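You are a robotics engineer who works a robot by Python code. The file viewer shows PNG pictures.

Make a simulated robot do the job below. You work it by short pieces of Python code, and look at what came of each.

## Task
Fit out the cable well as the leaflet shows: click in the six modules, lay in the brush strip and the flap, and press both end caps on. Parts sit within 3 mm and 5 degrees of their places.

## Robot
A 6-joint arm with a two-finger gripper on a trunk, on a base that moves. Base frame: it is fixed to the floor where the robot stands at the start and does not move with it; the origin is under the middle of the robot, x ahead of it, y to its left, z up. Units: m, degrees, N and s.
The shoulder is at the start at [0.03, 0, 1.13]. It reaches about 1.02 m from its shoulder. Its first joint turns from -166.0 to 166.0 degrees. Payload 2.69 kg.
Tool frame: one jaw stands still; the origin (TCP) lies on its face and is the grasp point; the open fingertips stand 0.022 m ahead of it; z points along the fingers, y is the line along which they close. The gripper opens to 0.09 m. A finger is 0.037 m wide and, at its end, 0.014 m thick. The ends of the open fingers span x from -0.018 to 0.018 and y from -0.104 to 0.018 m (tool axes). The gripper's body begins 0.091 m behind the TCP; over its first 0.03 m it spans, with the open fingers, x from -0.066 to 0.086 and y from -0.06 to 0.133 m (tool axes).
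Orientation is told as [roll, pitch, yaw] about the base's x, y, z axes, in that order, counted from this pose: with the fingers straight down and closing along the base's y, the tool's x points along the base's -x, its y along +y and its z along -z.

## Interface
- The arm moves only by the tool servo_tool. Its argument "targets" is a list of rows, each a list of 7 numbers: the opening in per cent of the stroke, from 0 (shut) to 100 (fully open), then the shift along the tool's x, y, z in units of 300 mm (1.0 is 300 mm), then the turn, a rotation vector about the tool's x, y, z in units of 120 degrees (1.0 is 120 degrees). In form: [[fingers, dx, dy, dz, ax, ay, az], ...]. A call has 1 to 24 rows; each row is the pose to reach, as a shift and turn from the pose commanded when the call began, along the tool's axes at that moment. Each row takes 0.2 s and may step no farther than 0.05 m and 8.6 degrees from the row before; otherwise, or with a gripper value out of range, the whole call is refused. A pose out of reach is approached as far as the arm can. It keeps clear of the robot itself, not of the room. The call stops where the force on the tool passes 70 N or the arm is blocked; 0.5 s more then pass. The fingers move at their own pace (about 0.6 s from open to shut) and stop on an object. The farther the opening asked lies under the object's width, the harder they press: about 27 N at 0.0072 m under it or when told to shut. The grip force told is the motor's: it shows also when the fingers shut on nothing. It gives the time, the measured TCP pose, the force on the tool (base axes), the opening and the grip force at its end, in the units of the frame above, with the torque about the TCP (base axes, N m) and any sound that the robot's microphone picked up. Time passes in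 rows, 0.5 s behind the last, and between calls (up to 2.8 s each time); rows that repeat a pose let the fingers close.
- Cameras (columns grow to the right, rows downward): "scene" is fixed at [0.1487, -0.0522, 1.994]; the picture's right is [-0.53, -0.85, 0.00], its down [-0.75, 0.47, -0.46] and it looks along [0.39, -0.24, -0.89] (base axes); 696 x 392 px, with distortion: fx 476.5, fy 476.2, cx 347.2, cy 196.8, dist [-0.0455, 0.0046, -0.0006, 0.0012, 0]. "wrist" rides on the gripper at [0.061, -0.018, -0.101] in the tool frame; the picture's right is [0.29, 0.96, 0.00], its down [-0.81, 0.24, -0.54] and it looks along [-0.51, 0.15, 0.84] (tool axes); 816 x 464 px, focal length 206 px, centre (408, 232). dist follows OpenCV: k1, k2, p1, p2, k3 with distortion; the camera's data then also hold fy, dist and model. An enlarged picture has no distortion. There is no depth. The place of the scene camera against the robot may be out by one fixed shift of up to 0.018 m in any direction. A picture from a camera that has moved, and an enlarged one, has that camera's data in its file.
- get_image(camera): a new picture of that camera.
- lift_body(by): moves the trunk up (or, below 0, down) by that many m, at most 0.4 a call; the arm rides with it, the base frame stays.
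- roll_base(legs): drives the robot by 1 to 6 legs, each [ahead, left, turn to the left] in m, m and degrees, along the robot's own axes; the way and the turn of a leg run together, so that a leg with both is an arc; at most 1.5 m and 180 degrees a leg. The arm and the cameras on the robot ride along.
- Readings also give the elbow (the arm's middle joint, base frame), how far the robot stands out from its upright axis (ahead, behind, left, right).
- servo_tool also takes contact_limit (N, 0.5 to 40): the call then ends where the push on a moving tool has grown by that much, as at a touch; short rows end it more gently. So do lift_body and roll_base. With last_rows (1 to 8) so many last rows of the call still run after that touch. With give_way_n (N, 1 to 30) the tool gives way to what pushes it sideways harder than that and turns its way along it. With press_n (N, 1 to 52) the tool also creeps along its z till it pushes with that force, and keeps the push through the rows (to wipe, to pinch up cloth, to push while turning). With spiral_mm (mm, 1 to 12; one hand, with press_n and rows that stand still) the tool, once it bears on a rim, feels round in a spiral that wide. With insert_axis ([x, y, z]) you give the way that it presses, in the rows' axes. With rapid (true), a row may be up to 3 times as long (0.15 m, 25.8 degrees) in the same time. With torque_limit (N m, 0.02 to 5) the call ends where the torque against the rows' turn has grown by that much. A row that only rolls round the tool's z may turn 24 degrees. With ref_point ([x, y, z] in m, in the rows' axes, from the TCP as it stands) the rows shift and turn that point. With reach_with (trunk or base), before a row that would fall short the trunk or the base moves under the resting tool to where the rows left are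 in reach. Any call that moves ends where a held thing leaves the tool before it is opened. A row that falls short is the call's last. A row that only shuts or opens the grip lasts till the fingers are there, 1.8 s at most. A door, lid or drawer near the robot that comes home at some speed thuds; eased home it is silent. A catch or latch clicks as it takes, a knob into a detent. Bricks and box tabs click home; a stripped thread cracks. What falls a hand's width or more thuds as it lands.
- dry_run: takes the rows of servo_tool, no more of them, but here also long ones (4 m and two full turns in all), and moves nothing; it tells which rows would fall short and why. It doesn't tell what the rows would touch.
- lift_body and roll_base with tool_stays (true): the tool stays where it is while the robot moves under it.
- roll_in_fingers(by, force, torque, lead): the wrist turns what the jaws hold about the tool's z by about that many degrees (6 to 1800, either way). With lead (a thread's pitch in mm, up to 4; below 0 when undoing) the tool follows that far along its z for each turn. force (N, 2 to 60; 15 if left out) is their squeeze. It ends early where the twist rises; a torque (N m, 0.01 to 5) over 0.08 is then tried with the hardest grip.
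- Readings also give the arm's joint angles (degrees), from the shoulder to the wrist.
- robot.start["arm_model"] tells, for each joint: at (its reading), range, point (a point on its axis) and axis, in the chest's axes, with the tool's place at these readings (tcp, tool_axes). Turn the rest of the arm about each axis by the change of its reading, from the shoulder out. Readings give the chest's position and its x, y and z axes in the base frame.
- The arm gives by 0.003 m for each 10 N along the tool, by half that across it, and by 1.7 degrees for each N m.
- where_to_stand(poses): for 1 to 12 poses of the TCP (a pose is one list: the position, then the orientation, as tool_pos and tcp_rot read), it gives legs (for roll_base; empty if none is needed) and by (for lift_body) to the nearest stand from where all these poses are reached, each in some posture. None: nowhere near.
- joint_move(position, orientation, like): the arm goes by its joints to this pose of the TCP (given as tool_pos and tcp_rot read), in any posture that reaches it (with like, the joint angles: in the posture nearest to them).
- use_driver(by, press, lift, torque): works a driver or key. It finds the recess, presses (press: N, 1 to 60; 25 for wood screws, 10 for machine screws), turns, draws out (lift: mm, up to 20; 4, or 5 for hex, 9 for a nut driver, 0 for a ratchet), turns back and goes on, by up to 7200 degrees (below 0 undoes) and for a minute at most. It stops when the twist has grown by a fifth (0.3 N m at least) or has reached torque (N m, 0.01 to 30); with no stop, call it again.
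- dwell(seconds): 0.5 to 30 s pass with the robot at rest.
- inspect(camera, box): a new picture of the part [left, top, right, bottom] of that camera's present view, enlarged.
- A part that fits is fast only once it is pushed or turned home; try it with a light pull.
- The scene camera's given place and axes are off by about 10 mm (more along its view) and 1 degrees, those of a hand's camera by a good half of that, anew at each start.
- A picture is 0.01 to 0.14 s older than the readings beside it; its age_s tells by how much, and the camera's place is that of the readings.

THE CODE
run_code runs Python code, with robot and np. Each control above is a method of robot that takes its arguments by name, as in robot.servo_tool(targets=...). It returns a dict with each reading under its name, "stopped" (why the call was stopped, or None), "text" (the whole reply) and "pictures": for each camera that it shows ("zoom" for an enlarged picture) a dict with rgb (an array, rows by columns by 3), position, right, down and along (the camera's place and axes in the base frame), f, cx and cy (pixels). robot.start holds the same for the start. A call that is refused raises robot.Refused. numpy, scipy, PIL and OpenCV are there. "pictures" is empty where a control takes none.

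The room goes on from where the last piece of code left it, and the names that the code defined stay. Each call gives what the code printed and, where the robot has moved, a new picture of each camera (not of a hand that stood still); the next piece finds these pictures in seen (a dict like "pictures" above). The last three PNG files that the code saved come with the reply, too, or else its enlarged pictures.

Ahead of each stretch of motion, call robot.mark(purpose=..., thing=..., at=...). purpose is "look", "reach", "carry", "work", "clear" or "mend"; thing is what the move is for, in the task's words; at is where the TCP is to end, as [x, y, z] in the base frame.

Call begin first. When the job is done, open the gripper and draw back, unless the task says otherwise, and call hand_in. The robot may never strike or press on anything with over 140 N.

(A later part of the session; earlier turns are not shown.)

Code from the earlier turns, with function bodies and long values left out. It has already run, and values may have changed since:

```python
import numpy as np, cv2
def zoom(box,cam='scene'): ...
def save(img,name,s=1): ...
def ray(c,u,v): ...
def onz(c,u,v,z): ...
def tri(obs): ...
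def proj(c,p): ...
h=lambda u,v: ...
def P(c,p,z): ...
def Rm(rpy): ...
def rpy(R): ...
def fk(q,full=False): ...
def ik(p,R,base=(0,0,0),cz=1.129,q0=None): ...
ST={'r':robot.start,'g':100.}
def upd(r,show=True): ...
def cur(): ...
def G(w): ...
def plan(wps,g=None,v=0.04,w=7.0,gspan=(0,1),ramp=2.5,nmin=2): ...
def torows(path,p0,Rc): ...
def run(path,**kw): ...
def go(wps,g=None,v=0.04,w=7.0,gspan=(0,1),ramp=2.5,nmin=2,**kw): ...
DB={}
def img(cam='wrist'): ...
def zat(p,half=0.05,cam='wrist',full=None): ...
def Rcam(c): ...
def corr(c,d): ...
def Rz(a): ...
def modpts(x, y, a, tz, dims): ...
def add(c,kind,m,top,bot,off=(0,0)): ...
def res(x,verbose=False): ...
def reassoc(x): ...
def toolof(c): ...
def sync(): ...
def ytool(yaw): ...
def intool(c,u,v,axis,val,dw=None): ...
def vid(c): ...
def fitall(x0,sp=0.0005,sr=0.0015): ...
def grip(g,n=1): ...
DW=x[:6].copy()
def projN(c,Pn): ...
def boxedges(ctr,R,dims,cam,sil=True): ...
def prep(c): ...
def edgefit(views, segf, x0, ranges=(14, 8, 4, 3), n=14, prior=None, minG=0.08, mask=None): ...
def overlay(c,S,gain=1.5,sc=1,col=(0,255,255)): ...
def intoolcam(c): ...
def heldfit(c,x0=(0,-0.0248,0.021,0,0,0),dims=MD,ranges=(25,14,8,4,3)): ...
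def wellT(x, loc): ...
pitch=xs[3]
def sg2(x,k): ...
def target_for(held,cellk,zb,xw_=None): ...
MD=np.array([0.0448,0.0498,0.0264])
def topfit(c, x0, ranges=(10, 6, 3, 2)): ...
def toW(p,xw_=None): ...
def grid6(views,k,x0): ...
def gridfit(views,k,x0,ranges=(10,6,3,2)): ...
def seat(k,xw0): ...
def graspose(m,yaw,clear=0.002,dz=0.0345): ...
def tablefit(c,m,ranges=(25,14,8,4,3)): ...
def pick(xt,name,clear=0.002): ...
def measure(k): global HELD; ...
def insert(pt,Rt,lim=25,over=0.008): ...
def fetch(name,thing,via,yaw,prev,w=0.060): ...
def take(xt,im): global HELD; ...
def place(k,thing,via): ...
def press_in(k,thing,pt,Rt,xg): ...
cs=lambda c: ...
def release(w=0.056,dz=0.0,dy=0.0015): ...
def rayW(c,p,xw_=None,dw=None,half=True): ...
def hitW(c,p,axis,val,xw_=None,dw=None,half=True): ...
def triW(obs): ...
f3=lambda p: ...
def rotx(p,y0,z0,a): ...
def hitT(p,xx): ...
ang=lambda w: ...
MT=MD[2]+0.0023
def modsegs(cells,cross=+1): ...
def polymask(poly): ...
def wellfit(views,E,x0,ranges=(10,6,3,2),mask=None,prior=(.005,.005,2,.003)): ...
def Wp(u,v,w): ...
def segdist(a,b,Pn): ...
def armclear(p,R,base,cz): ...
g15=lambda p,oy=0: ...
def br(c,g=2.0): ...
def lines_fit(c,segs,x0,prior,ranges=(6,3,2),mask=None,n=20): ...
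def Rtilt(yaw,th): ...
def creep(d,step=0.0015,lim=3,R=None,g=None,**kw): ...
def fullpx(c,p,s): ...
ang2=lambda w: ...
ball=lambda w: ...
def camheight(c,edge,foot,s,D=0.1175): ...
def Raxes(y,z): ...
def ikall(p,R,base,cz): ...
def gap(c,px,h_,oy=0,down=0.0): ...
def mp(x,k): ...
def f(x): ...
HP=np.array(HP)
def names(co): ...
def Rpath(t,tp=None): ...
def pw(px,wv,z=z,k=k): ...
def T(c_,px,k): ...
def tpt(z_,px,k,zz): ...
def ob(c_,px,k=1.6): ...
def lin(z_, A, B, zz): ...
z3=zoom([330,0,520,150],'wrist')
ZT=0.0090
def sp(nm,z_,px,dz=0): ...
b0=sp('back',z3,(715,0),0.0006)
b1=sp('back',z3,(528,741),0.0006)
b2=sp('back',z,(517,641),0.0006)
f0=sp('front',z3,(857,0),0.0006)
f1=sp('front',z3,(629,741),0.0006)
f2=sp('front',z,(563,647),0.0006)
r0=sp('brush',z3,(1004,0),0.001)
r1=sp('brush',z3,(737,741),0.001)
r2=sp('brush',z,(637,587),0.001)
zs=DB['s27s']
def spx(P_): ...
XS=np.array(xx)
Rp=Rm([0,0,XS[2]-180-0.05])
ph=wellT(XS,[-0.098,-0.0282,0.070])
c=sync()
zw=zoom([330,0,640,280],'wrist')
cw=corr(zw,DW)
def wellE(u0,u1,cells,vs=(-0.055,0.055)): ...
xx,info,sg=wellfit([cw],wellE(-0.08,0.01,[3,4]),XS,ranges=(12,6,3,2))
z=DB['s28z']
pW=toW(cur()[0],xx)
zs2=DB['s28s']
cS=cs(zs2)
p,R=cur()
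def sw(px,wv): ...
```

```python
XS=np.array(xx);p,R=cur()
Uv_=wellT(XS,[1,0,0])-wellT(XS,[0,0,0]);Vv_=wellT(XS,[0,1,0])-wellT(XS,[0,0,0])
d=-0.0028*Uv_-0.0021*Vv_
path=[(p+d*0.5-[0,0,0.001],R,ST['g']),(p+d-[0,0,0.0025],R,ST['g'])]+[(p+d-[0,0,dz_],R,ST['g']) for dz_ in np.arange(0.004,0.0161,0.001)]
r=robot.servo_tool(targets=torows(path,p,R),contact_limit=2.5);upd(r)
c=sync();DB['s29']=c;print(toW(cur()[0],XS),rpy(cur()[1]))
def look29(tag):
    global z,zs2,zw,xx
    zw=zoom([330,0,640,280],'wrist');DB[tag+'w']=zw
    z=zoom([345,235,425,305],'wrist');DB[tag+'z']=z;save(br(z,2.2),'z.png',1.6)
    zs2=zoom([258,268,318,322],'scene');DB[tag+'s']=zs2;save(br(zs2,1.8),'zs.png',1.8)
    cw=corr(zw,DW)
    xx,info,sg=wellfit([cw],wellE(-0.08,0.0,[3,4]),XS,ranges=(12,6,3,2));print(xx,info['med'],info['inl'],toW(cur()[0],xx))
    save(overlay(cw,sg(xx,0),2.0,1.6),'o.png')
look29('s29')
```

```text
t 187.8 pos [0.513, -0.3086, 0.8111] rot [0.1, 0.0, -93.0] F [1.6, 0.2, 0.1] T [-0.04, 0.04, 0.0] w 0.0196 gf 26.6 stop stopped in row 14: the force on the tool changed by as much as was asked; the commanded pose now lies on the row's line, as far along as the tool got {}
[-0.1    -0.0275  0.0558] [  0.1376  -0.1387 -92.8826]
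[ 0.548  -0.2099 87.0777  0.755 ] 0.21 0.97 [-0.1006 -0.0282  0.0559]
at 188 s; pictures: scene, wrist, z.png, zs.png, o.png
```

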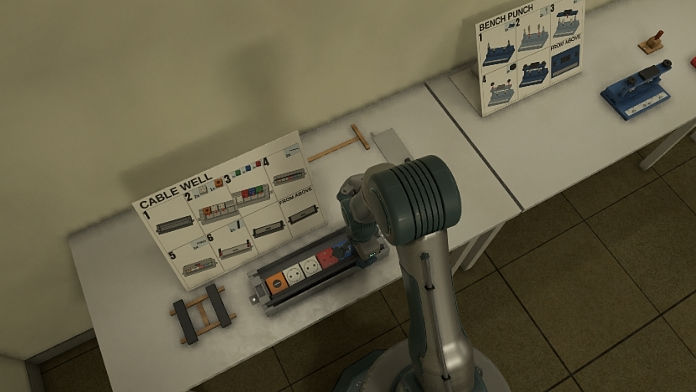

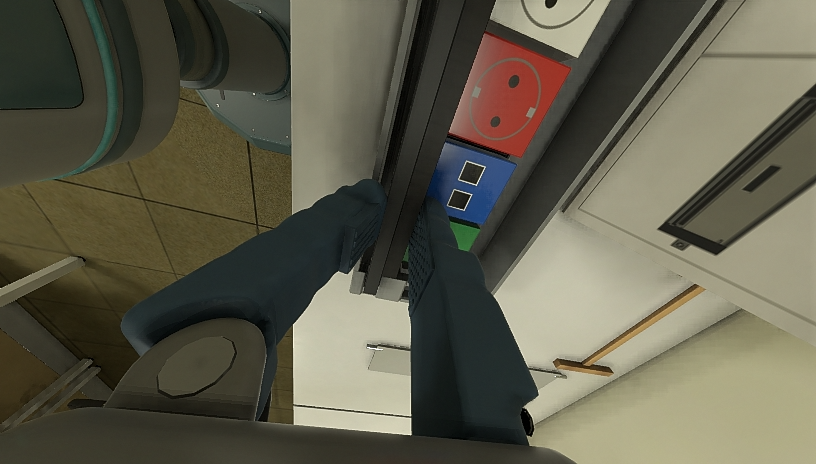

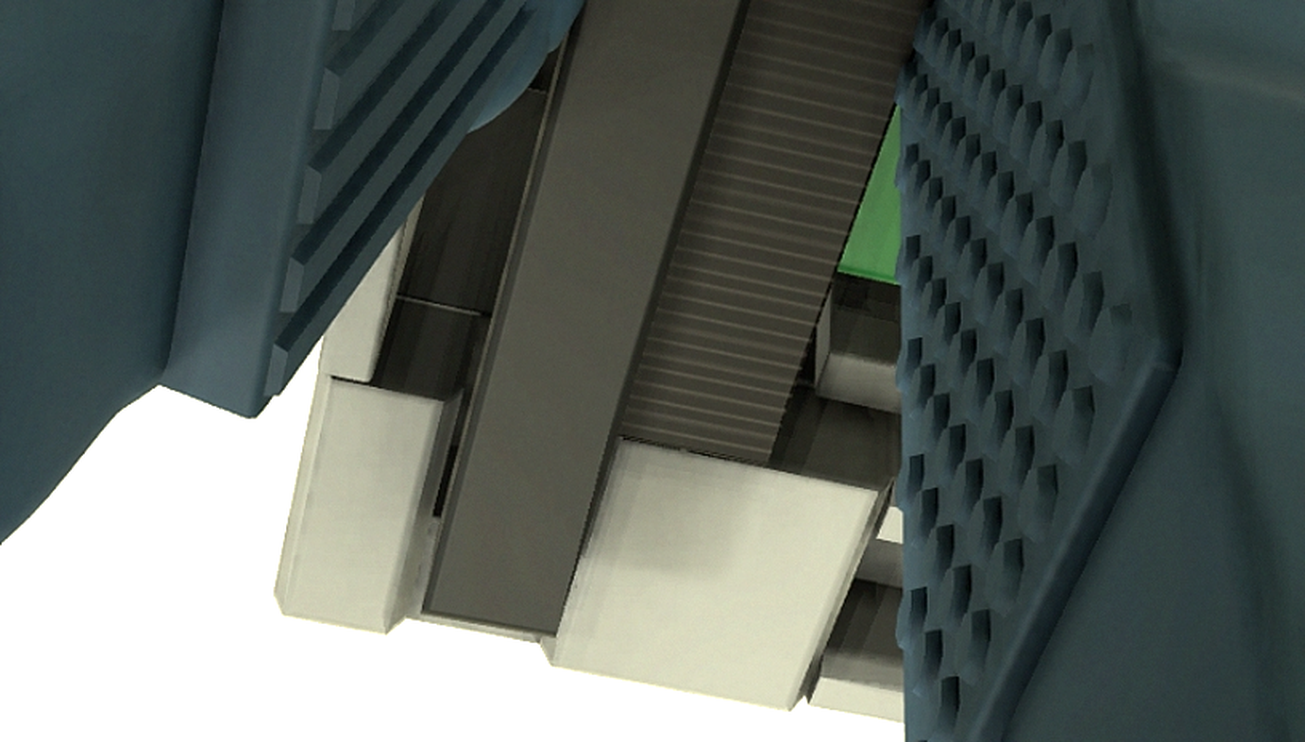

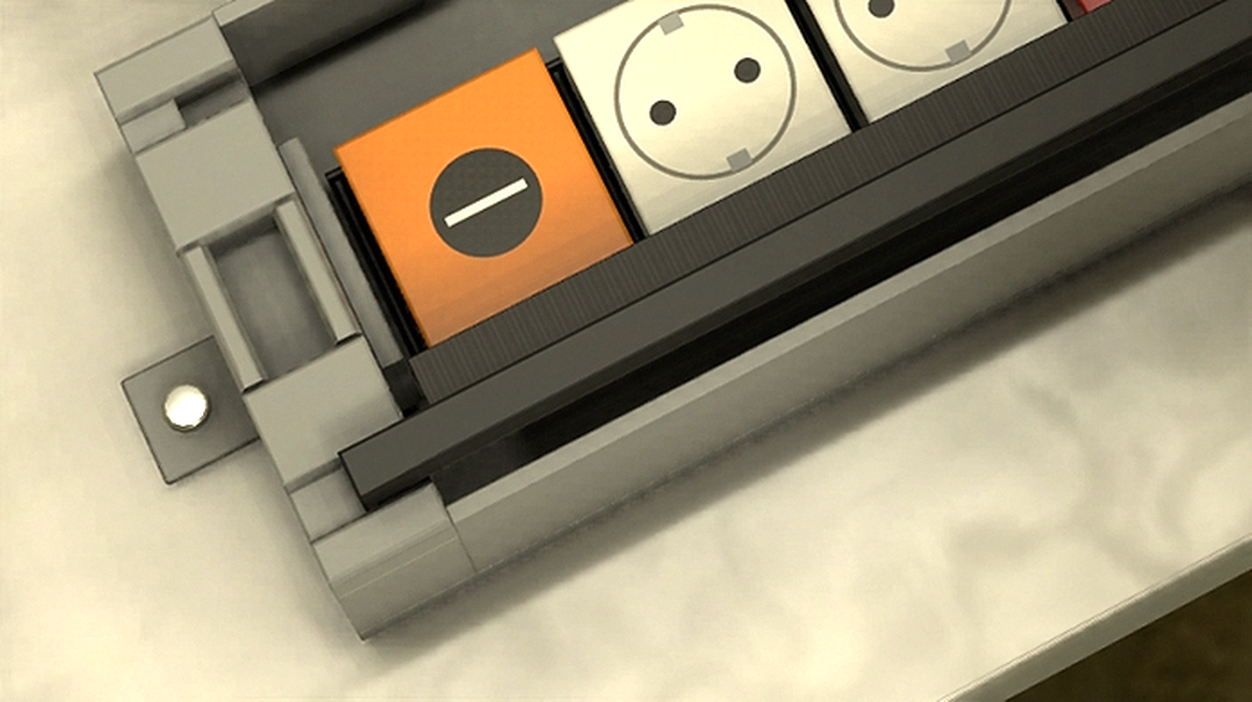

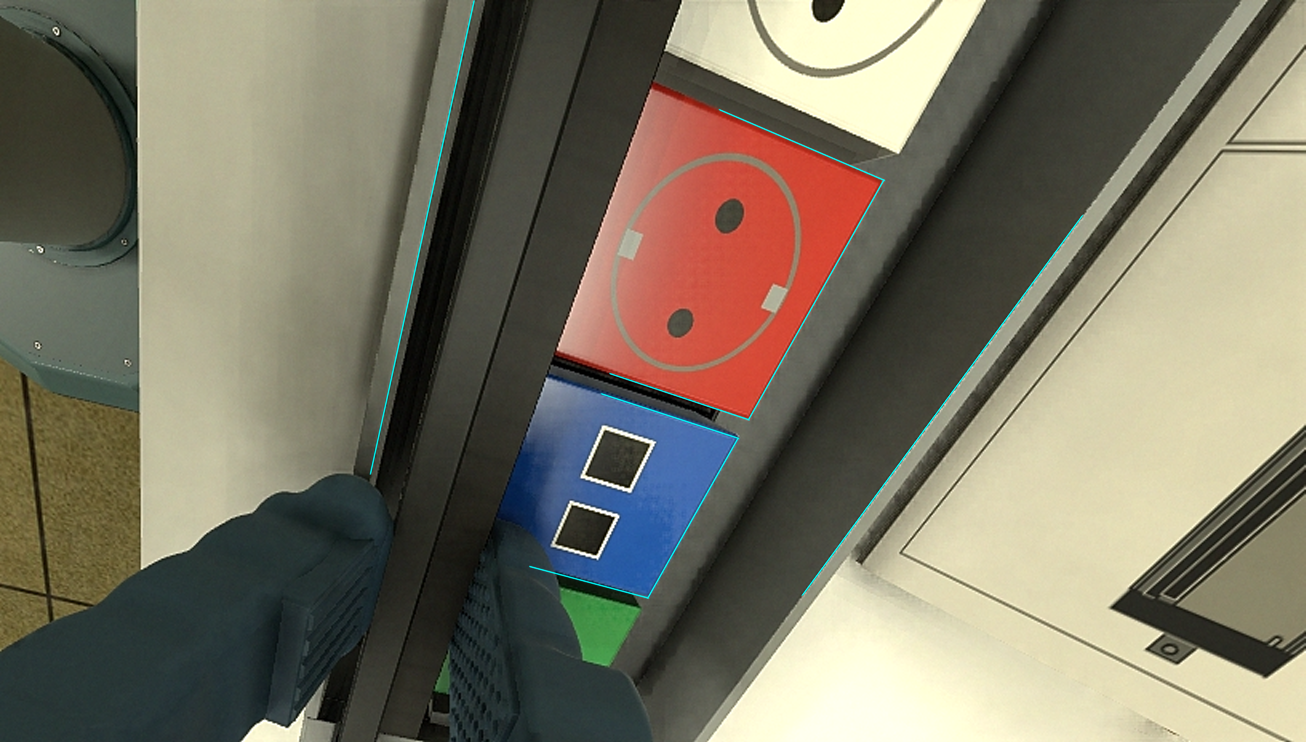

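```python
pW=toW(cur()[0],xx)
def ww(nm,px,wv,z_=None,k=1.6):
    P_=hitW(z if z_ is None else z_,((px[0]+.5)/k-.5,(px[1]+.5)/k-.5),2,wv,xw_=xx,half=False);pt=cur()[1].T@(wellT(xx,P_)-cur()[0]);print(nm,P_.round(4),pt.round(4));return P_
for nm,px,wv in [('top f-in',(331,378),.0425),('top r-in',(444,402),.0425),('top r-out',(385,632),.0425),('floor edge',(478,314),.0335),('stop top',(434,516),.040),('stop foot',(450,447),.0335),('stop out',(409,616),.040),('stop out r',(541,641),.040),('blk in',(875,490),.0425),('blk out',(789,709),.0425),('blk out2',(553,665),.0425),('blk in2',(623,441),.0425),('wall top in',(371,381),.040)]: ww(nm,px,wv)
cS=cs(zs2)
for nm,px,wv in [('notch front in',(433,482),.0425),('stop',(368,512),.040),('end rear',(338,453),0.0465),('end front',(356,489),0.0465),('end bottom',(363,503),0.040),('brush end',(409,359),0.046)]:
    print(nm,sw(px,wv).round(4))
zs3=zoom([268,294,290,314],'scene');save(br(zs3,2.0),'zs.png',1.8)
zs4=zoom([365,232,395,258],'scene');save(br(zs4,2.0),'zs4.png',1.8)
```

```text
top f-in [-0.153  -0.0573  0.0425] [-0.0524 -0.0292  0.0134]
top r-in [-0.1531 -0.0493  0.0425] [-0.0525 -0.0211  0.0135]
top r-out [-0.1781 -0.0494  0.0425] [-0.0775 -0.0213  0.0135]
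floor edge [-0.1524 -0.0484  0.0335] [-0.0518 -0.0202  0.0225]
stop top [-0.1673 -0.0479  0.04  ] [-0.0667 -0.0198  0.016 ]
stop foot [-0.1666 -0.048   0.0335] [-0.0659 -0.0199  0.0225]
stop out [-0.1788 -0.0479  0.04  ] [-0.0782 -0.0198  0.016 ]
stop out r [-0.1788 -0.0374  0.04  ] [-0.0782 -0.0093  0.016 ]
blk in [-0.153  -0.0173  0.0425] [-0.0524  0.0108  0.0135]
blk out [-0.1782 -0.0172  0.0425] [-0.0776  0.0109  0.0136]
blk out2 [-0.1783 -0.0362  0.0425] [-0.0777 -0.0081  0.0135]
blk in2 [-0.1533 -0.0362  0.0425] [-0.0527 -0.008   0.0135]
wall top in [-0.155  -0.0547  0.04  ] [-0.0543 -0.0266  0.0159]
notch front in [ 0.1567 -0.0509  0.0425]
stop [ 0.1703 -0.0496  0.04  ]
end rear [ 0.1705 -0.0382  0.0465]
end front [ 0.1703 -0.0463  0.0465]
end bottom [ 0.1704 -0.0475  0.04  ]
brush end [ 0.1507 -0.0275  0.046 ]
at 188 s; pictures: zs.png, zs4.png
```

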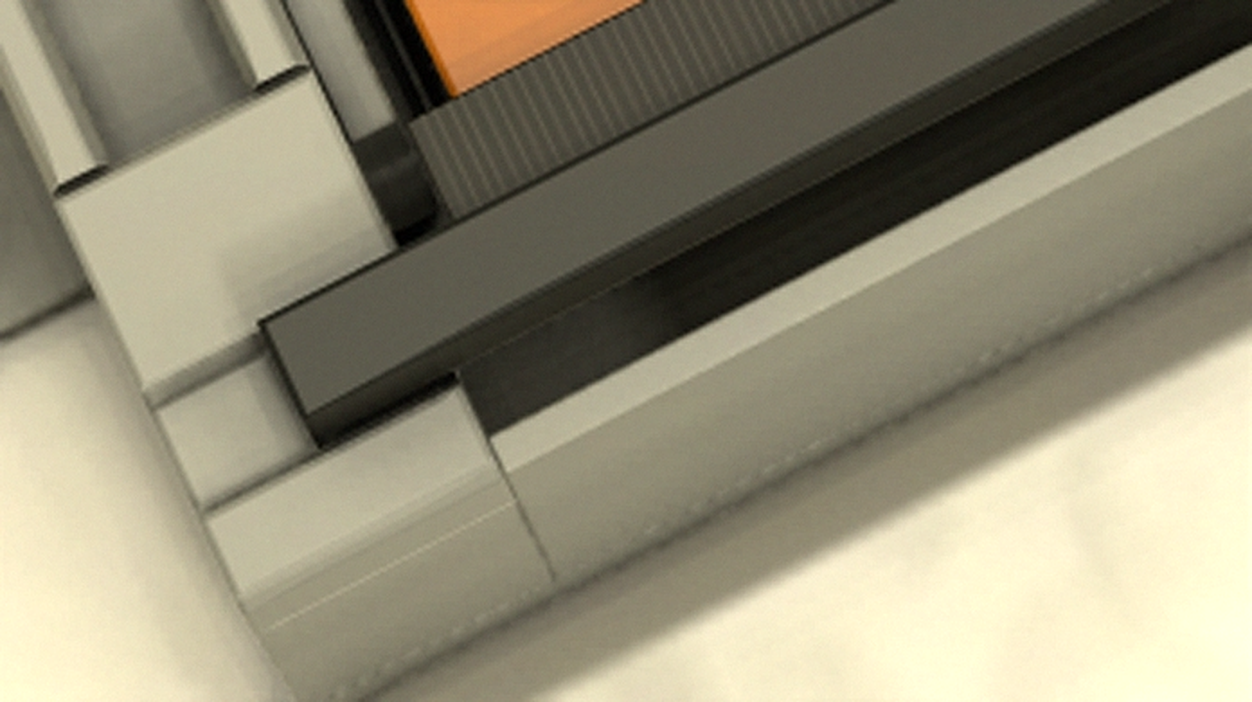

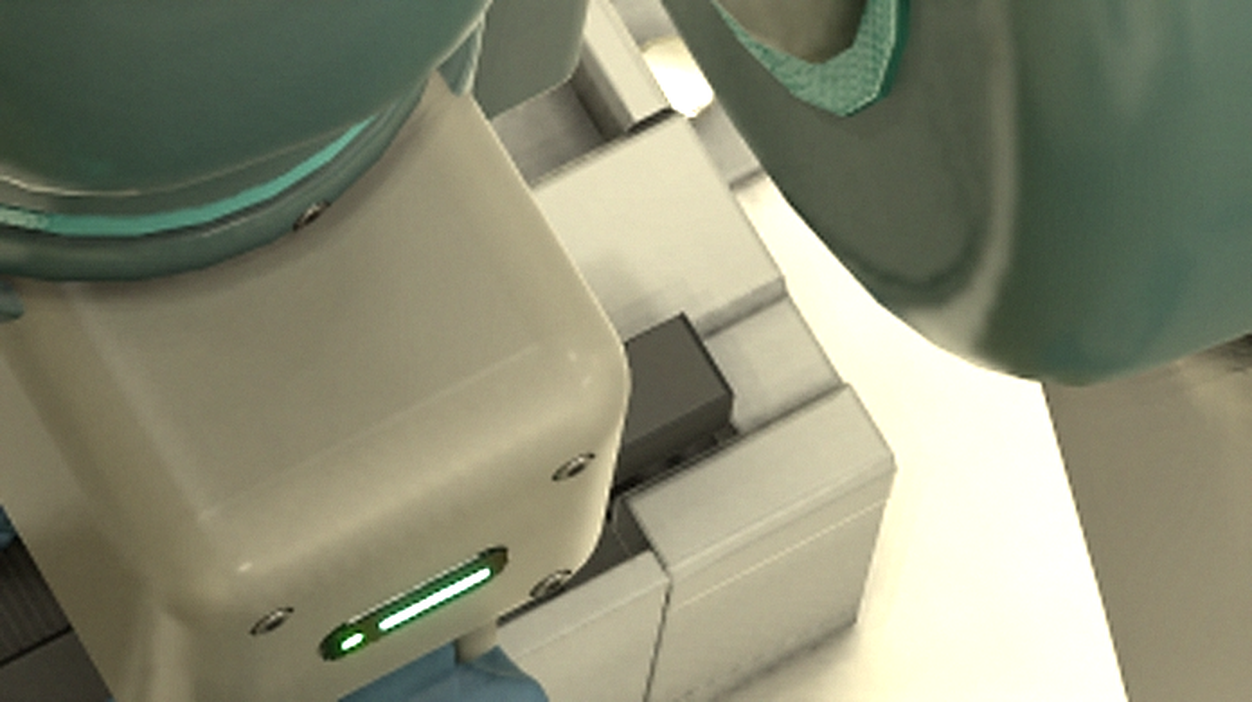

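```python
p,R=cur()
robot.mark(purpose='clear',thing='brush strip',at=[float(x_) for x_ in p+[0,0,0.002]])
path=[(p,R,G(0.017)),(p+R[:,1]*0.0004+[0,0,0.0003],R,G(0.0215)),(p+R[:,1]*0.001+[0,0,0.001],R,G(0.025)),(p+R[:,1]*0.0018+[0,0,0.002],R,G(0.025))]
r=run(path);print(r['text'][-300:])
c=sync();DB['s30']=c
look29('s30')
zs3=zoom([268,294,290,314],'scene');save(br(zs3,2.0),'zs.png',1.8)
zs4=zoom([365,232,395,258],'scene');save(br(zs4,2.0),'zs4.png',1.8);save(br(z,2.2),'z.png',1.6)
```

```text
t 189.1 pos [0.5153, -0.3093, 0.8137] rot [-0.3, 0.1, -93.0] F [0.4, -0.1, 0.3] T [0.04, 0.01, 0.0] w 0.0252 gf 0.0 stop None {}
w a turn about the tool's z of: [90.0, -250.0]
trunk travel left (down, up): [-0.138, 0.402]
robot x, y, heading: [0.0857, -0.2405, 0.2]
stands out: [0.569, 0.27, 0.27, 0.27]
chest position: [0.0892, -0.238, 1.0678]
chest axes: [[1.0, 0.0058, -0.0027], [-0.0058, 1.0, 0.0004], [0.0027, -0.0004, 1.0]]
[ 0.548  -0.2106 87.0091  0.7556] 0.14 0.99 [-0.1012 -0.0268  0.0578]
at 189 s; pictures: scene, wrist, zs.png, zs4.png, z.png
```

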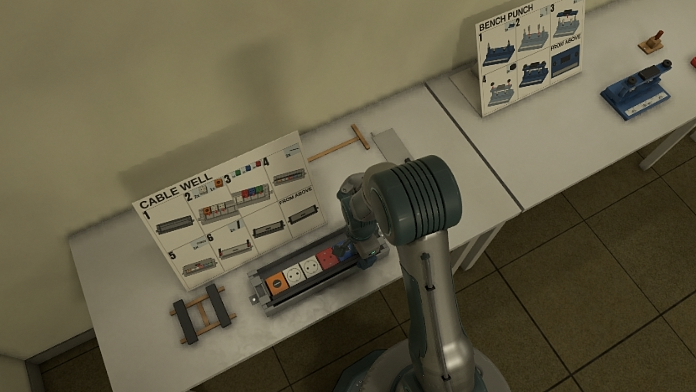

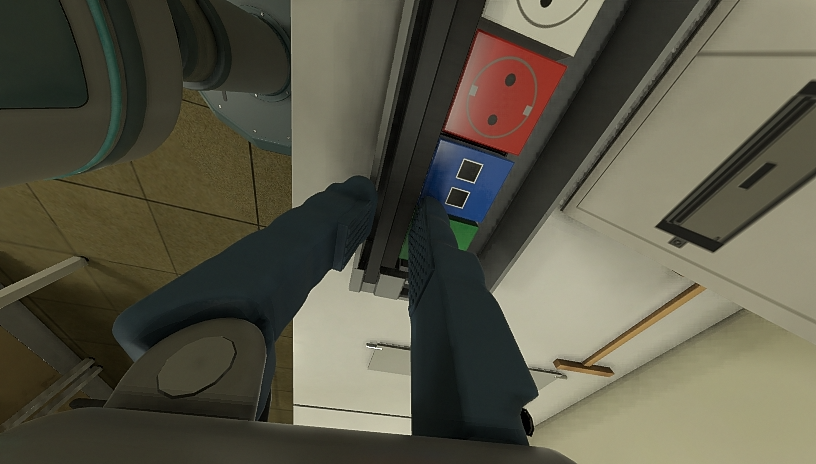

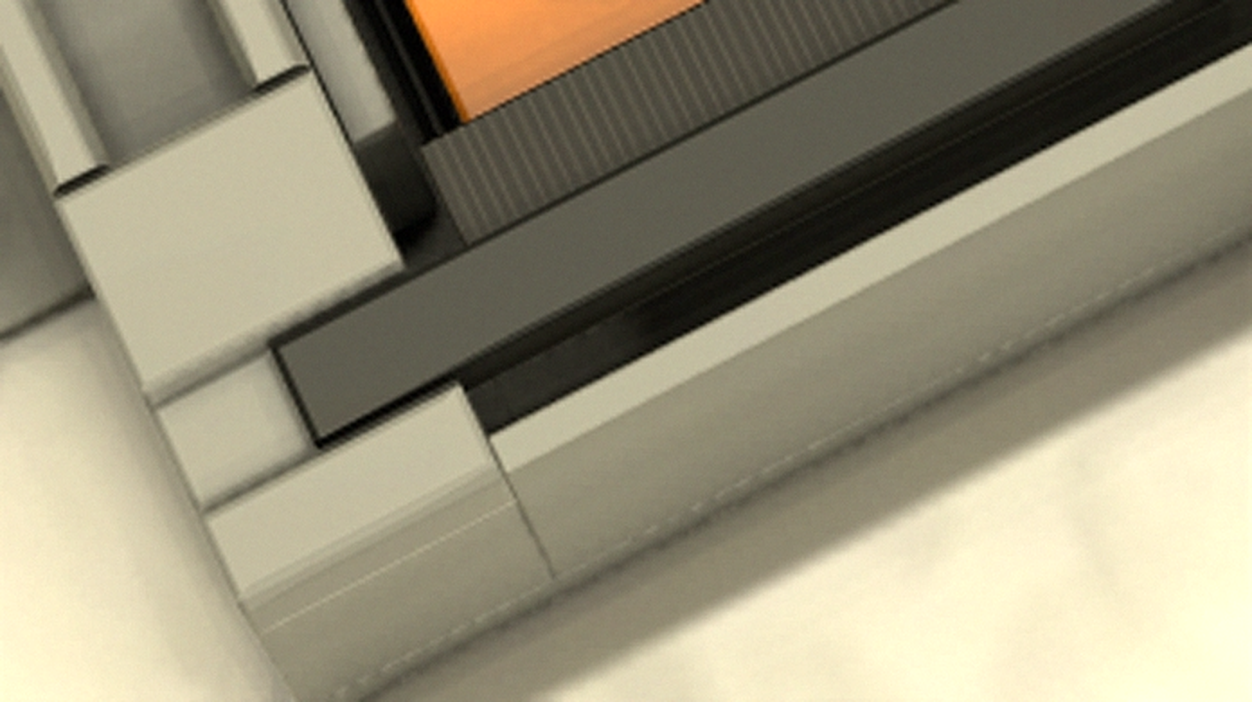

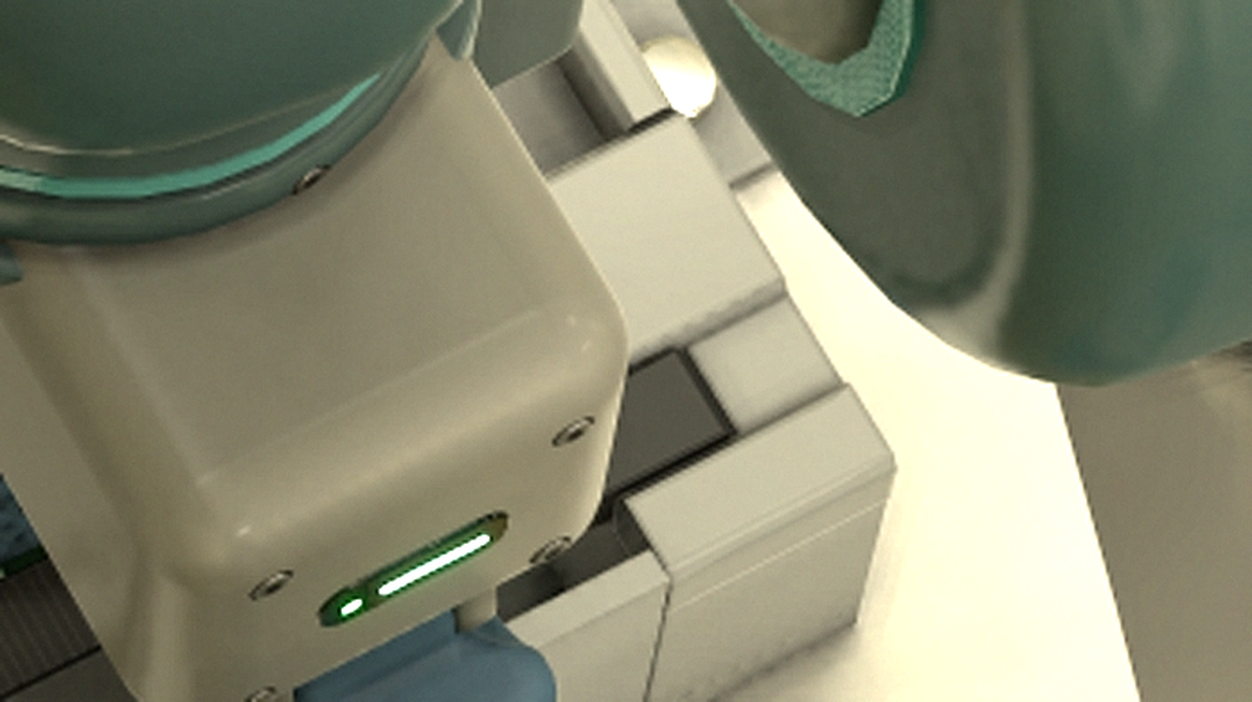

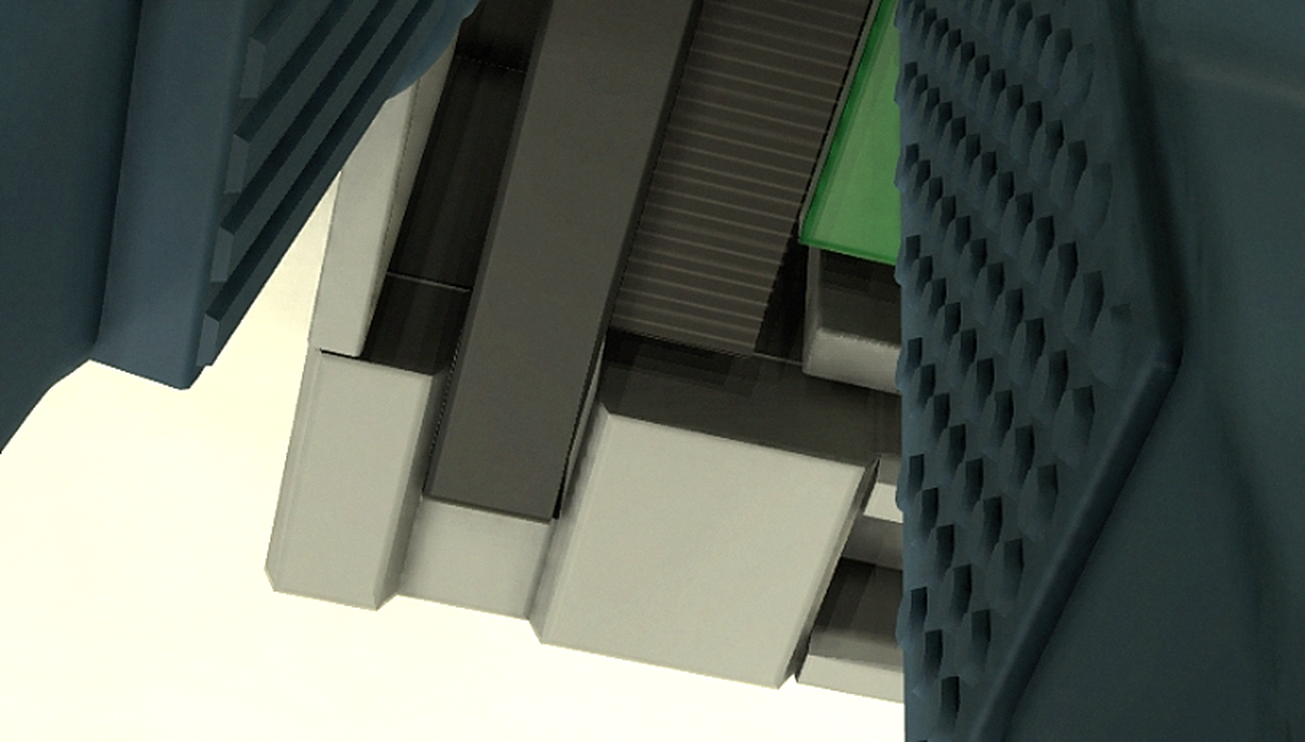

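```python
for k_ in ['gr_handle','gr_pin','gr_flap']:
    save(br(DB[k_],1.8),k_+'.png',1.5);print(k_,np.round(DB[k_]['position'],3),DB[k_]['f'])
```

```text
gr_handle [ 0.597 -0.657  0.886] 763.4
gr_pin [ 0.597 -0.657  0.886] 1590.4
gr_flap [ 0.599 -0.656  0.932] 289.2
at 189 s; pictures: gr_handle.png, gr_pin.png, gr_flap.png
```

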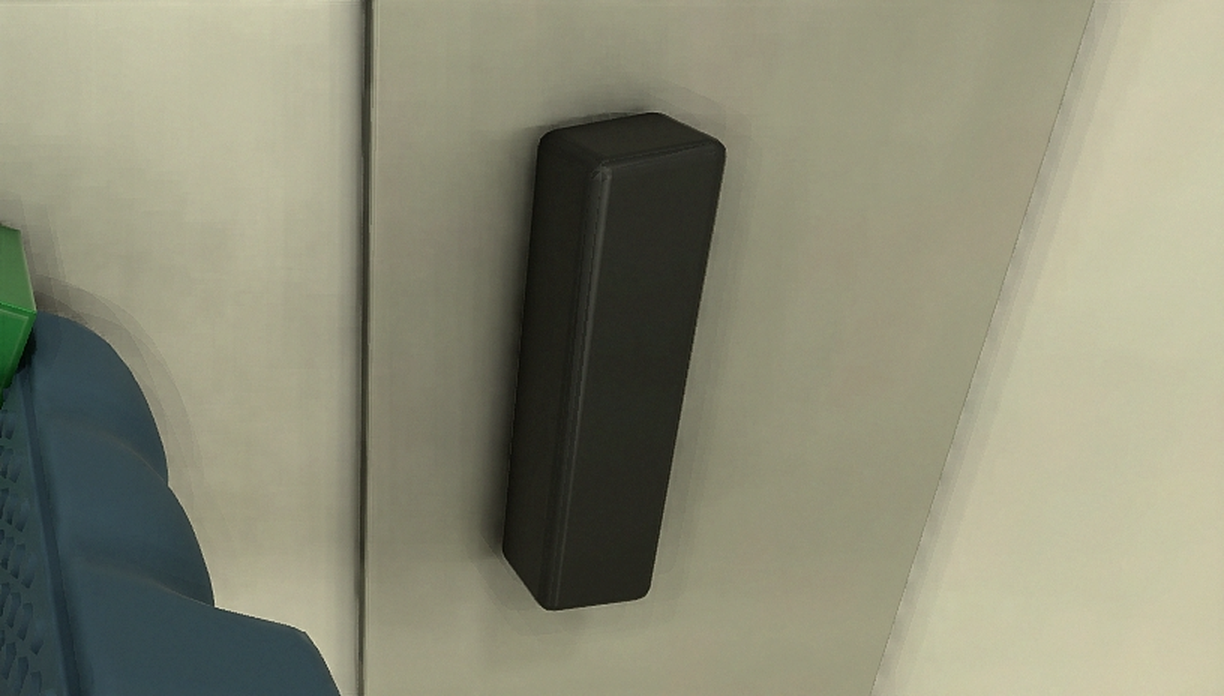

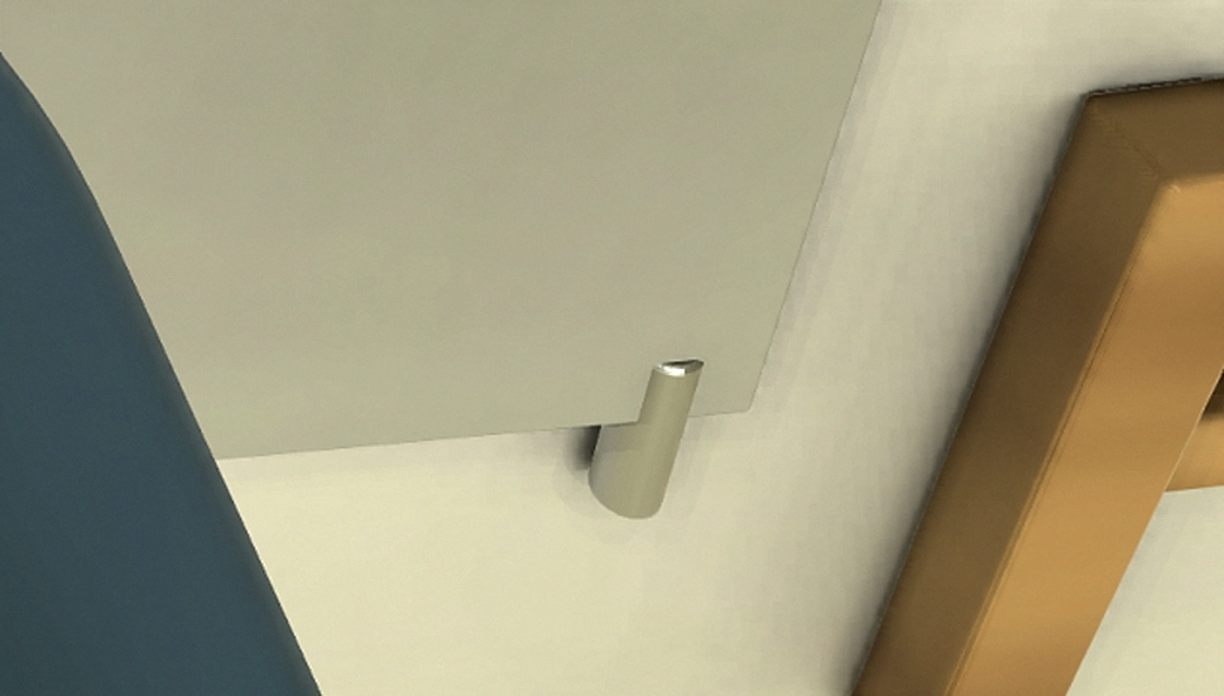

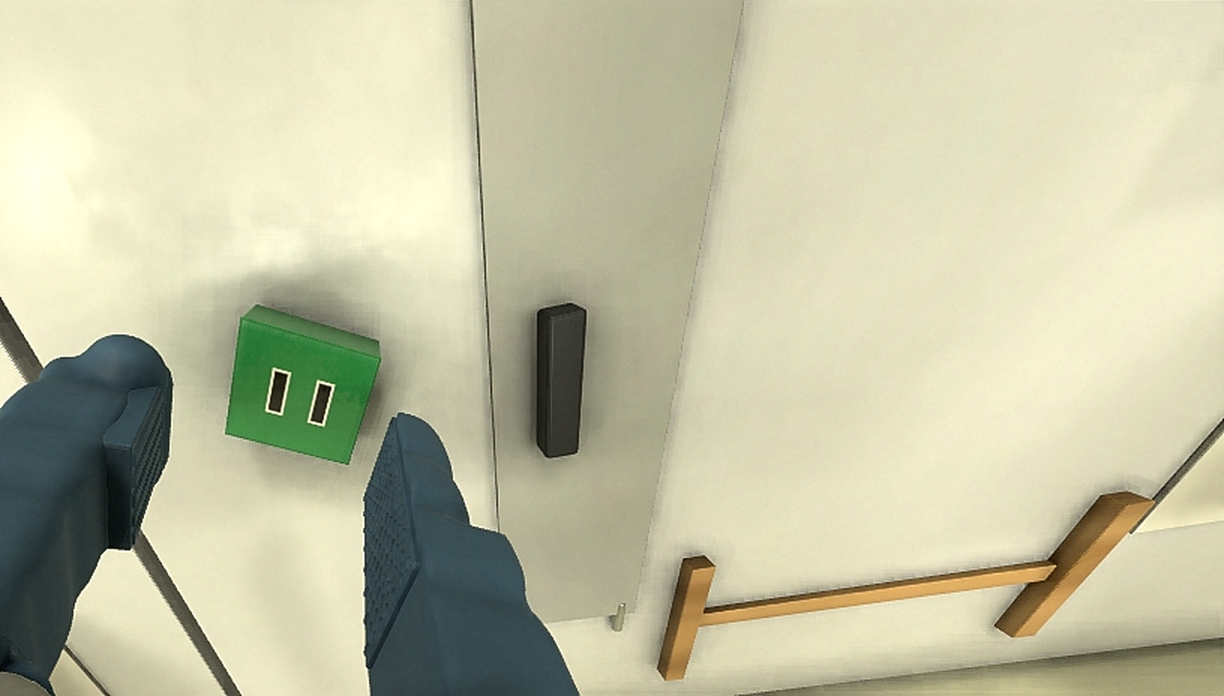

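```python
ch=corr(DB['gr_handle'],DW)
def on(c_,px,zz,k=1.5): 
    o,d=ray(c_,(px[0]+.5)/k-.5,(px[1]+.5)/k-.5);return o+d*(zz-o[2])/d[2]
for zp in (0.755,):
    for nm,b,t in [('near-left',(538,135),(598,170)),('near-right',(657,110),(727,146)),('far-left',(502,556),(546,611))]:
        B=on(ch,b,zp);zs_=np.linspace(zp,zp+.03,301);ds=[np.linalg.norm(on(ch,t,z_)[:2]-B[:2]) for z_ in zs_];j=np.argmin(ds);print(nm,B.round(4),'height',round(zs_[j]-zp,4),round(ds[j],4))
    for nm,px in [('edge1',(372,5)),('edge2',(366,690)),('edge1 low',(364,5)),('far edge',(1093,2)),('far edge2',(872,694))]: print(nm,on(ch,px,zp).round(4))
    print('top',[on(ch,px,zp+0.015).round(4) for px in [(598,170),(727,146),(650,598),(546,611)]])
cp=corr(DB['gr_pin'],DW)
for nm,px,zz in [('corner',(750,409),.756),('end edge',(220,460),.756),('pin in l',(653,368),.756),('pin in r',(704,363),.756),('pin l',(590,478),.754),('pin r',(662,503),.756),('pin tip',(638,519),.758),('side',(880,2),.756)]: print(nm,on(cp,px,zz).round(4))
# roller end cap: circle fit in the wrist views
def roller(z_,guess,k=1.6):
    cc=intoolcam(z_)
    def segs(x,j):
        C=np.array(x[:3]);dv=C-cc['position'];L=np.linalg.norm(dv);dv/=L
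        e1=np.cross(dv,[0,1,0]);e1/=np.linalg.norm(e1);e1*=np.sign(e1[0]);e2=np.cross(dv,e1);e2*=np.sign(e2[1])
        an=np.radians(np.linspace(-55,75,10));Pn=C+x[3]*(np.cos(an)[:,None]*e1+np.sin(an)[:,None]*e2)
        return np.stack([Pn[:-1],Pn[1:]],1)
    C0=intool(z_,guess[0]/k,guess[1]/k,2,0.010)
    x_,info=edgefit([cc],segs,[*C0,0.007],ranges=(8,5,3),n=4,prior=[.01,.01,1e-5,.003],minG=0.03)
    return x_.round(4),info['med']
for tag,gs,w_ in [('s23z',(377,392),0.0385),('s24z',(452,260),0.0334),('s26z',(534,287),0.0196)]:
    print(tag,w_,roller(DB[tag],gs))
```

```text
near-left [ 0.6442 -0.5998  0.755 ] height 0.0138 0.0001
near-right [ 0.6446 -0.5869  0.755 ] height 0.0138 0.0005
far-left [ 0.7031 -0.6028  0.755 ] height 0.0129 0.0002
edge1 [ 0.6258 -0.6175  0.755 ]
edge2 [ 0.7235 -0.6224  0.755 ]
edge1 low [ 0.6256 -0.6183  0.755 ]
far edge [ 0.6442 -0.5423  0.755 ]
far edge2 [ 0.7433 -0.5474  0.755 ]
top [array([ 0.6438, -0.6004,  0.77  ]), array([ 0.6445, -0.5879,  0.77  ]), array([ 0.7022, -0.5907,  0.77  ]), array([ 0.7011, -0.6035,  0.77  ])]
corner [ 0.8283 -0.5531  0.756 ]
end edge [ 0.8242 -0.6002  0.756 ]
pin in l [ 0.8196 -0.5624  0.756 ]
pin in r [ 0.8199 -0.558   0.756 ]
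pin l [ 0.8396 -0.5649  0.754 ]
pin r [ 0.8419 -0.5592  0.756 ]
pin tip [ 0.8404 -0.5626  0.758 ]
side [ 0.7737 -0.5502  0.756 ]
s23z 0.0385 (array([ 0.0141, -0.0469,  0.01  ,  0.0071]), 0.43)
s24z 0.0334 (array([ 0.0114, -0.0431,  0.01  ,  0.0069]), 0.73)
s26z 0.0196 (array([ 0.0105, -0.0298,  0.01  ,  0.0102]), 0.22)
at 189 s; pictures: none, as the robot has not moved
```

```python
p,R=cur();base=tuple(ST['r']['robot x, y, heading']);cz=1.0678
phov=np.array([0.6417,-0.598,0.822]);Rh=Rtilt(87.1,-5)
robot.mark(purpose='reach',thing='flap',at=[0.6417,-0.598,0.781])
wps=[(p+[0,0,0.03],R),(p+[0.01,-0.035,0.065],Rm([0,0,-70])),(np.array([0.565,-0.44,0.885]),Rm([0,0,-10])),(np.array([0.62,-0.55,0.865]),Rtilt(52,-3)),(phov,Rh)]
path=planR(wps,g=G(0.072),v=0.03,w=10,gspan=(0.15,0.7),ramp=2.5);print(len(path))
q=np.array(ST['r']['joint angles'])
for pp,RR,g in path[::2]:
    q,e=ik(pp,RR,base,cz,q);Wd=np.array([toW(pp+RR@x_) for x_ in HP])
    # clearance to the leaflet plane (only points over its width)
    m=Wd[:,0]>-0.10
    cl=(0.103+0.553*Wd[m,2]-Wd[m,1]).min() if m.any() else 9
    print(pp.round(3),q,e,'leaflet',round(cl,3))
```

```text
22
[ 0.516 -0.31   0.82 ] [ 10.5  30.9   0.  129.    0.8  20.3  82. ] 0.0 leaflet 0.13
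[ 0.518 -0.316  0.859] [ 11.3  25.7   0.  128.5   0.5  26.   74. ] 0.0 leaflet 0.101
[ 0.528 -0.351  0.879] [ 15.6  24.6   0.  125.1   0.2  30.3  50.5] 0.0 leaflet 0.113
[ 0.539 -0.381  0.883] [ 18.9  26.    0.  121.6   0.2  32.4  27.8] 0.0 leaflet 0.129
[ 0.552 -0.412  0.885] [ 21.9  28.    0.  117.5   0.2  34.6   5.4] 0.0 leaflet 0.153
[ 0.567 -0.444  0.885] [ 24.7  30.4   0.  112.7   0.3  37.  -16.9] 0.0 leaflet 9
[ 0.584 -0.478  0.882] [ 27.6  34.1   0.  106.1   1.   40.7 -39.7] 0.0 leaflet 9
[ 0.602 -0.514  0.875] [ 30.1  38.6   0.   98.6   1.1  44.8 -61.5] 0.0 leaflet 9
[ 0.619 -0.547  0.866] [ 31.9  43.3   0.   91.    0.6  48.6 -82.4] 0.0 leaflet 9
[ 0.632 -0.575  0.848] [  33.    48.4    0.    84.    -1.2   51.5 -101.7] 0.0 leaflet 9
[ 0.641 -0.596  0.825] [  33.6   52.9    0.    78.9   -2.8   52.6 -116.7] 0.0 leaflet 9
at 189 s; pictures: none, as the robot has not moved
```

```python
r=run(path,rapid=True)
c=sync();DB['f1']=c;print(cur()[0],rpy(cur()[1]))
z=zoom([290,100,480,260],'wrist');DB['f1z']=z;save(br(z,1.8),'z.png',1.6)
zs=zoom([245,200,405,325],'scene');DB['f1s']=zs;save(br(zs,1.6),'zs.png',1.8)
```

```text
t 194.5 pos [0.6408, -0.5963, 0.8215] rot [4.9, -0.1, 87.0] F [-0.5, 0.0, 0.5] T [0.01, 0.03, 0.01] w 0.0718 gf 0.1 stop None {}
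[ 0.6419 -0.5963  0.8229] [ 5.0385 -0.2591 86.9451]
at 195 s; pictures: scene, wrist, z.png, zs.png
```

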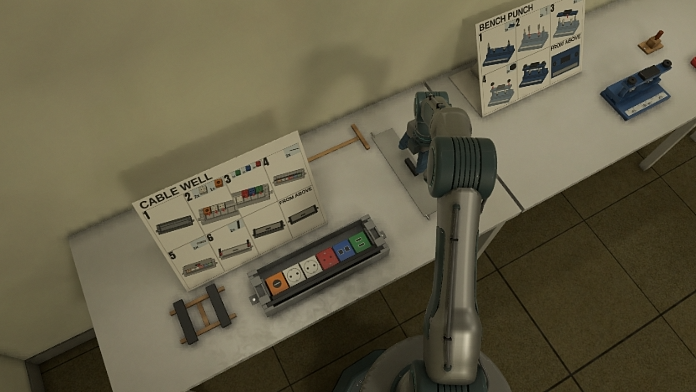

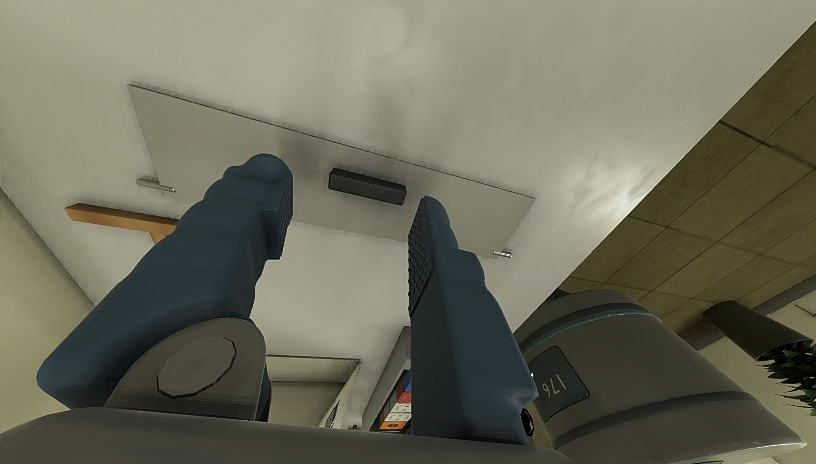

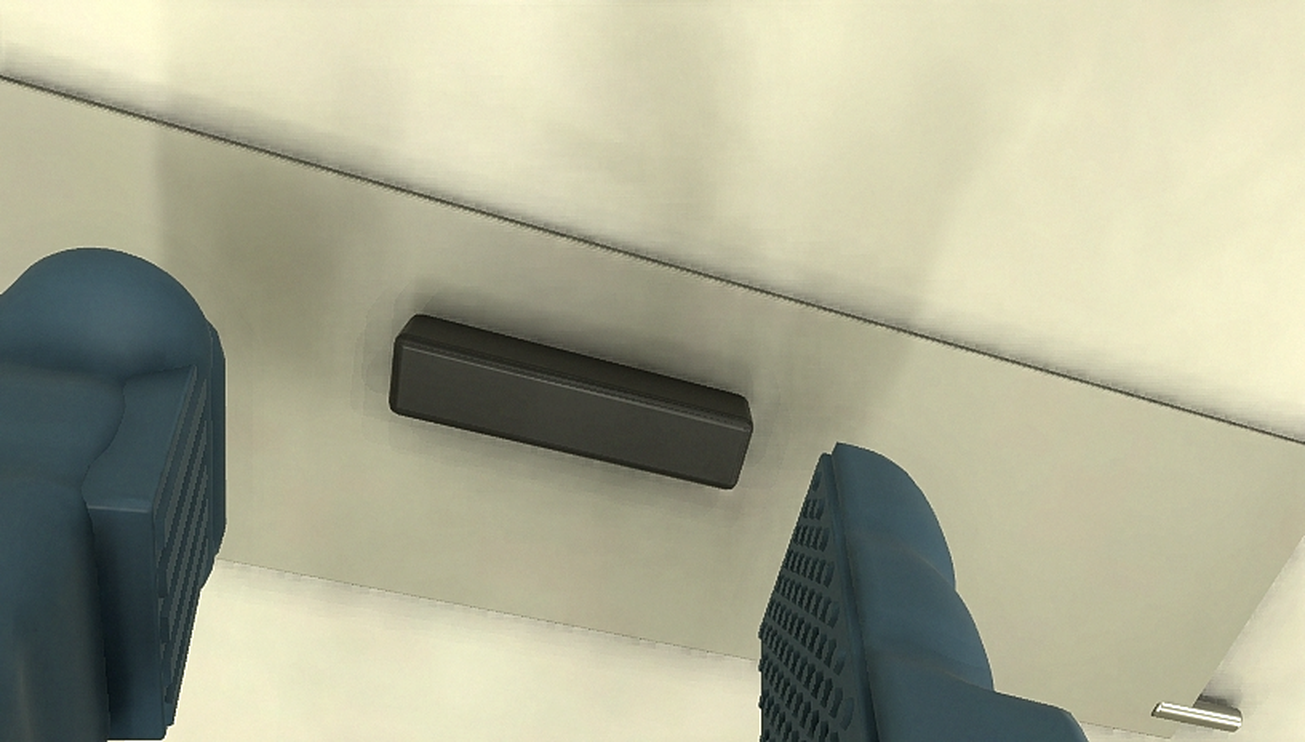

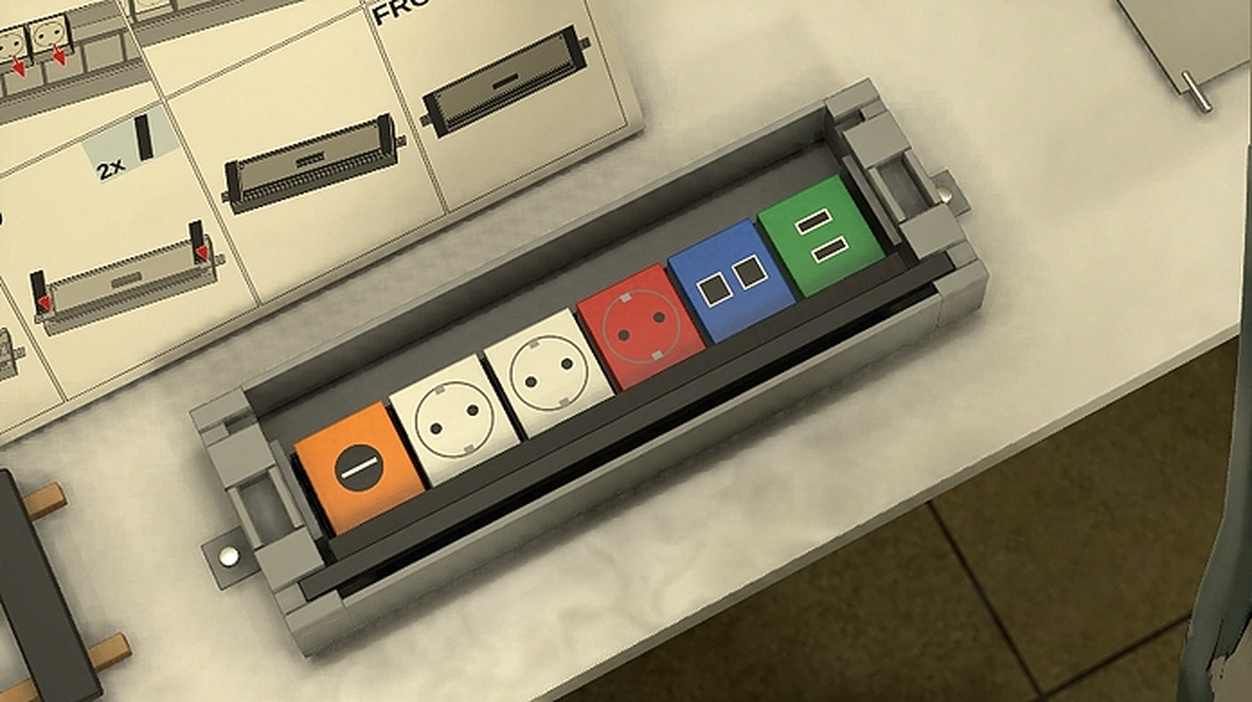

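```python
c=DB['f1'];z=DB['f1z'];cz_=corr(z,DW)
zl=zoom([110,70,210,205],'wrist');zr=zoom([470,180,560,270],'wrist');DB['f1l']=zl;DB['f1r']=zr
save(br(zl,1.8),'zl.png',1.6);save(br(zr,1.8),'zr.png',1.6)
def hb(x,j):
    Rr=Rz(x[2]);ctr=np.array([x[0],x[1],x[3]+0.007]);E=boxedges(ctr,Rr,[x[4],x[5],0.0135],cz_['position'])
    return np.array([[ctr+Rr@a,ctr+Rr@b] for a,b in E])
xh,info=edgefit([cz_],hb,[0.673,-0.594,-3,0.755,0.059,0.013],ranges=(25,14,8,4,3),prior=[.01,.01,3,1e-5,.002,.001]);print(xh,info['med'],info['inl'])
save(overlay(cz_,hb(xh,0),1.8,1.6),'o.png')
for nm,px,zz in [('edge',(0,78),.7545),('edge',(1304,444),.7545),('rear',(216,559),.756),('rear',(757,661),.756),('pin tip',(1241,716),.755)]: print(nm,on(cz_,px,zz,1.6).round(4))
```

```text
[ 0.6716 -0.5947 -3.2255  0.755   0.0591  0.0128] 0.42 1.0
edge [ 0.7596 -0.6248  0.7545]
edge [ 0.5297 -0.6116  0.7545]
rear [ 0.7349 -0.5477  0.756 ]
rear [ 0.6265 -0.5414  0.756 ]
pin tip [ 0.5063 -0.5443  0.755 ]
at 195 s; pictures: zl.png, zr.png, o.png
```

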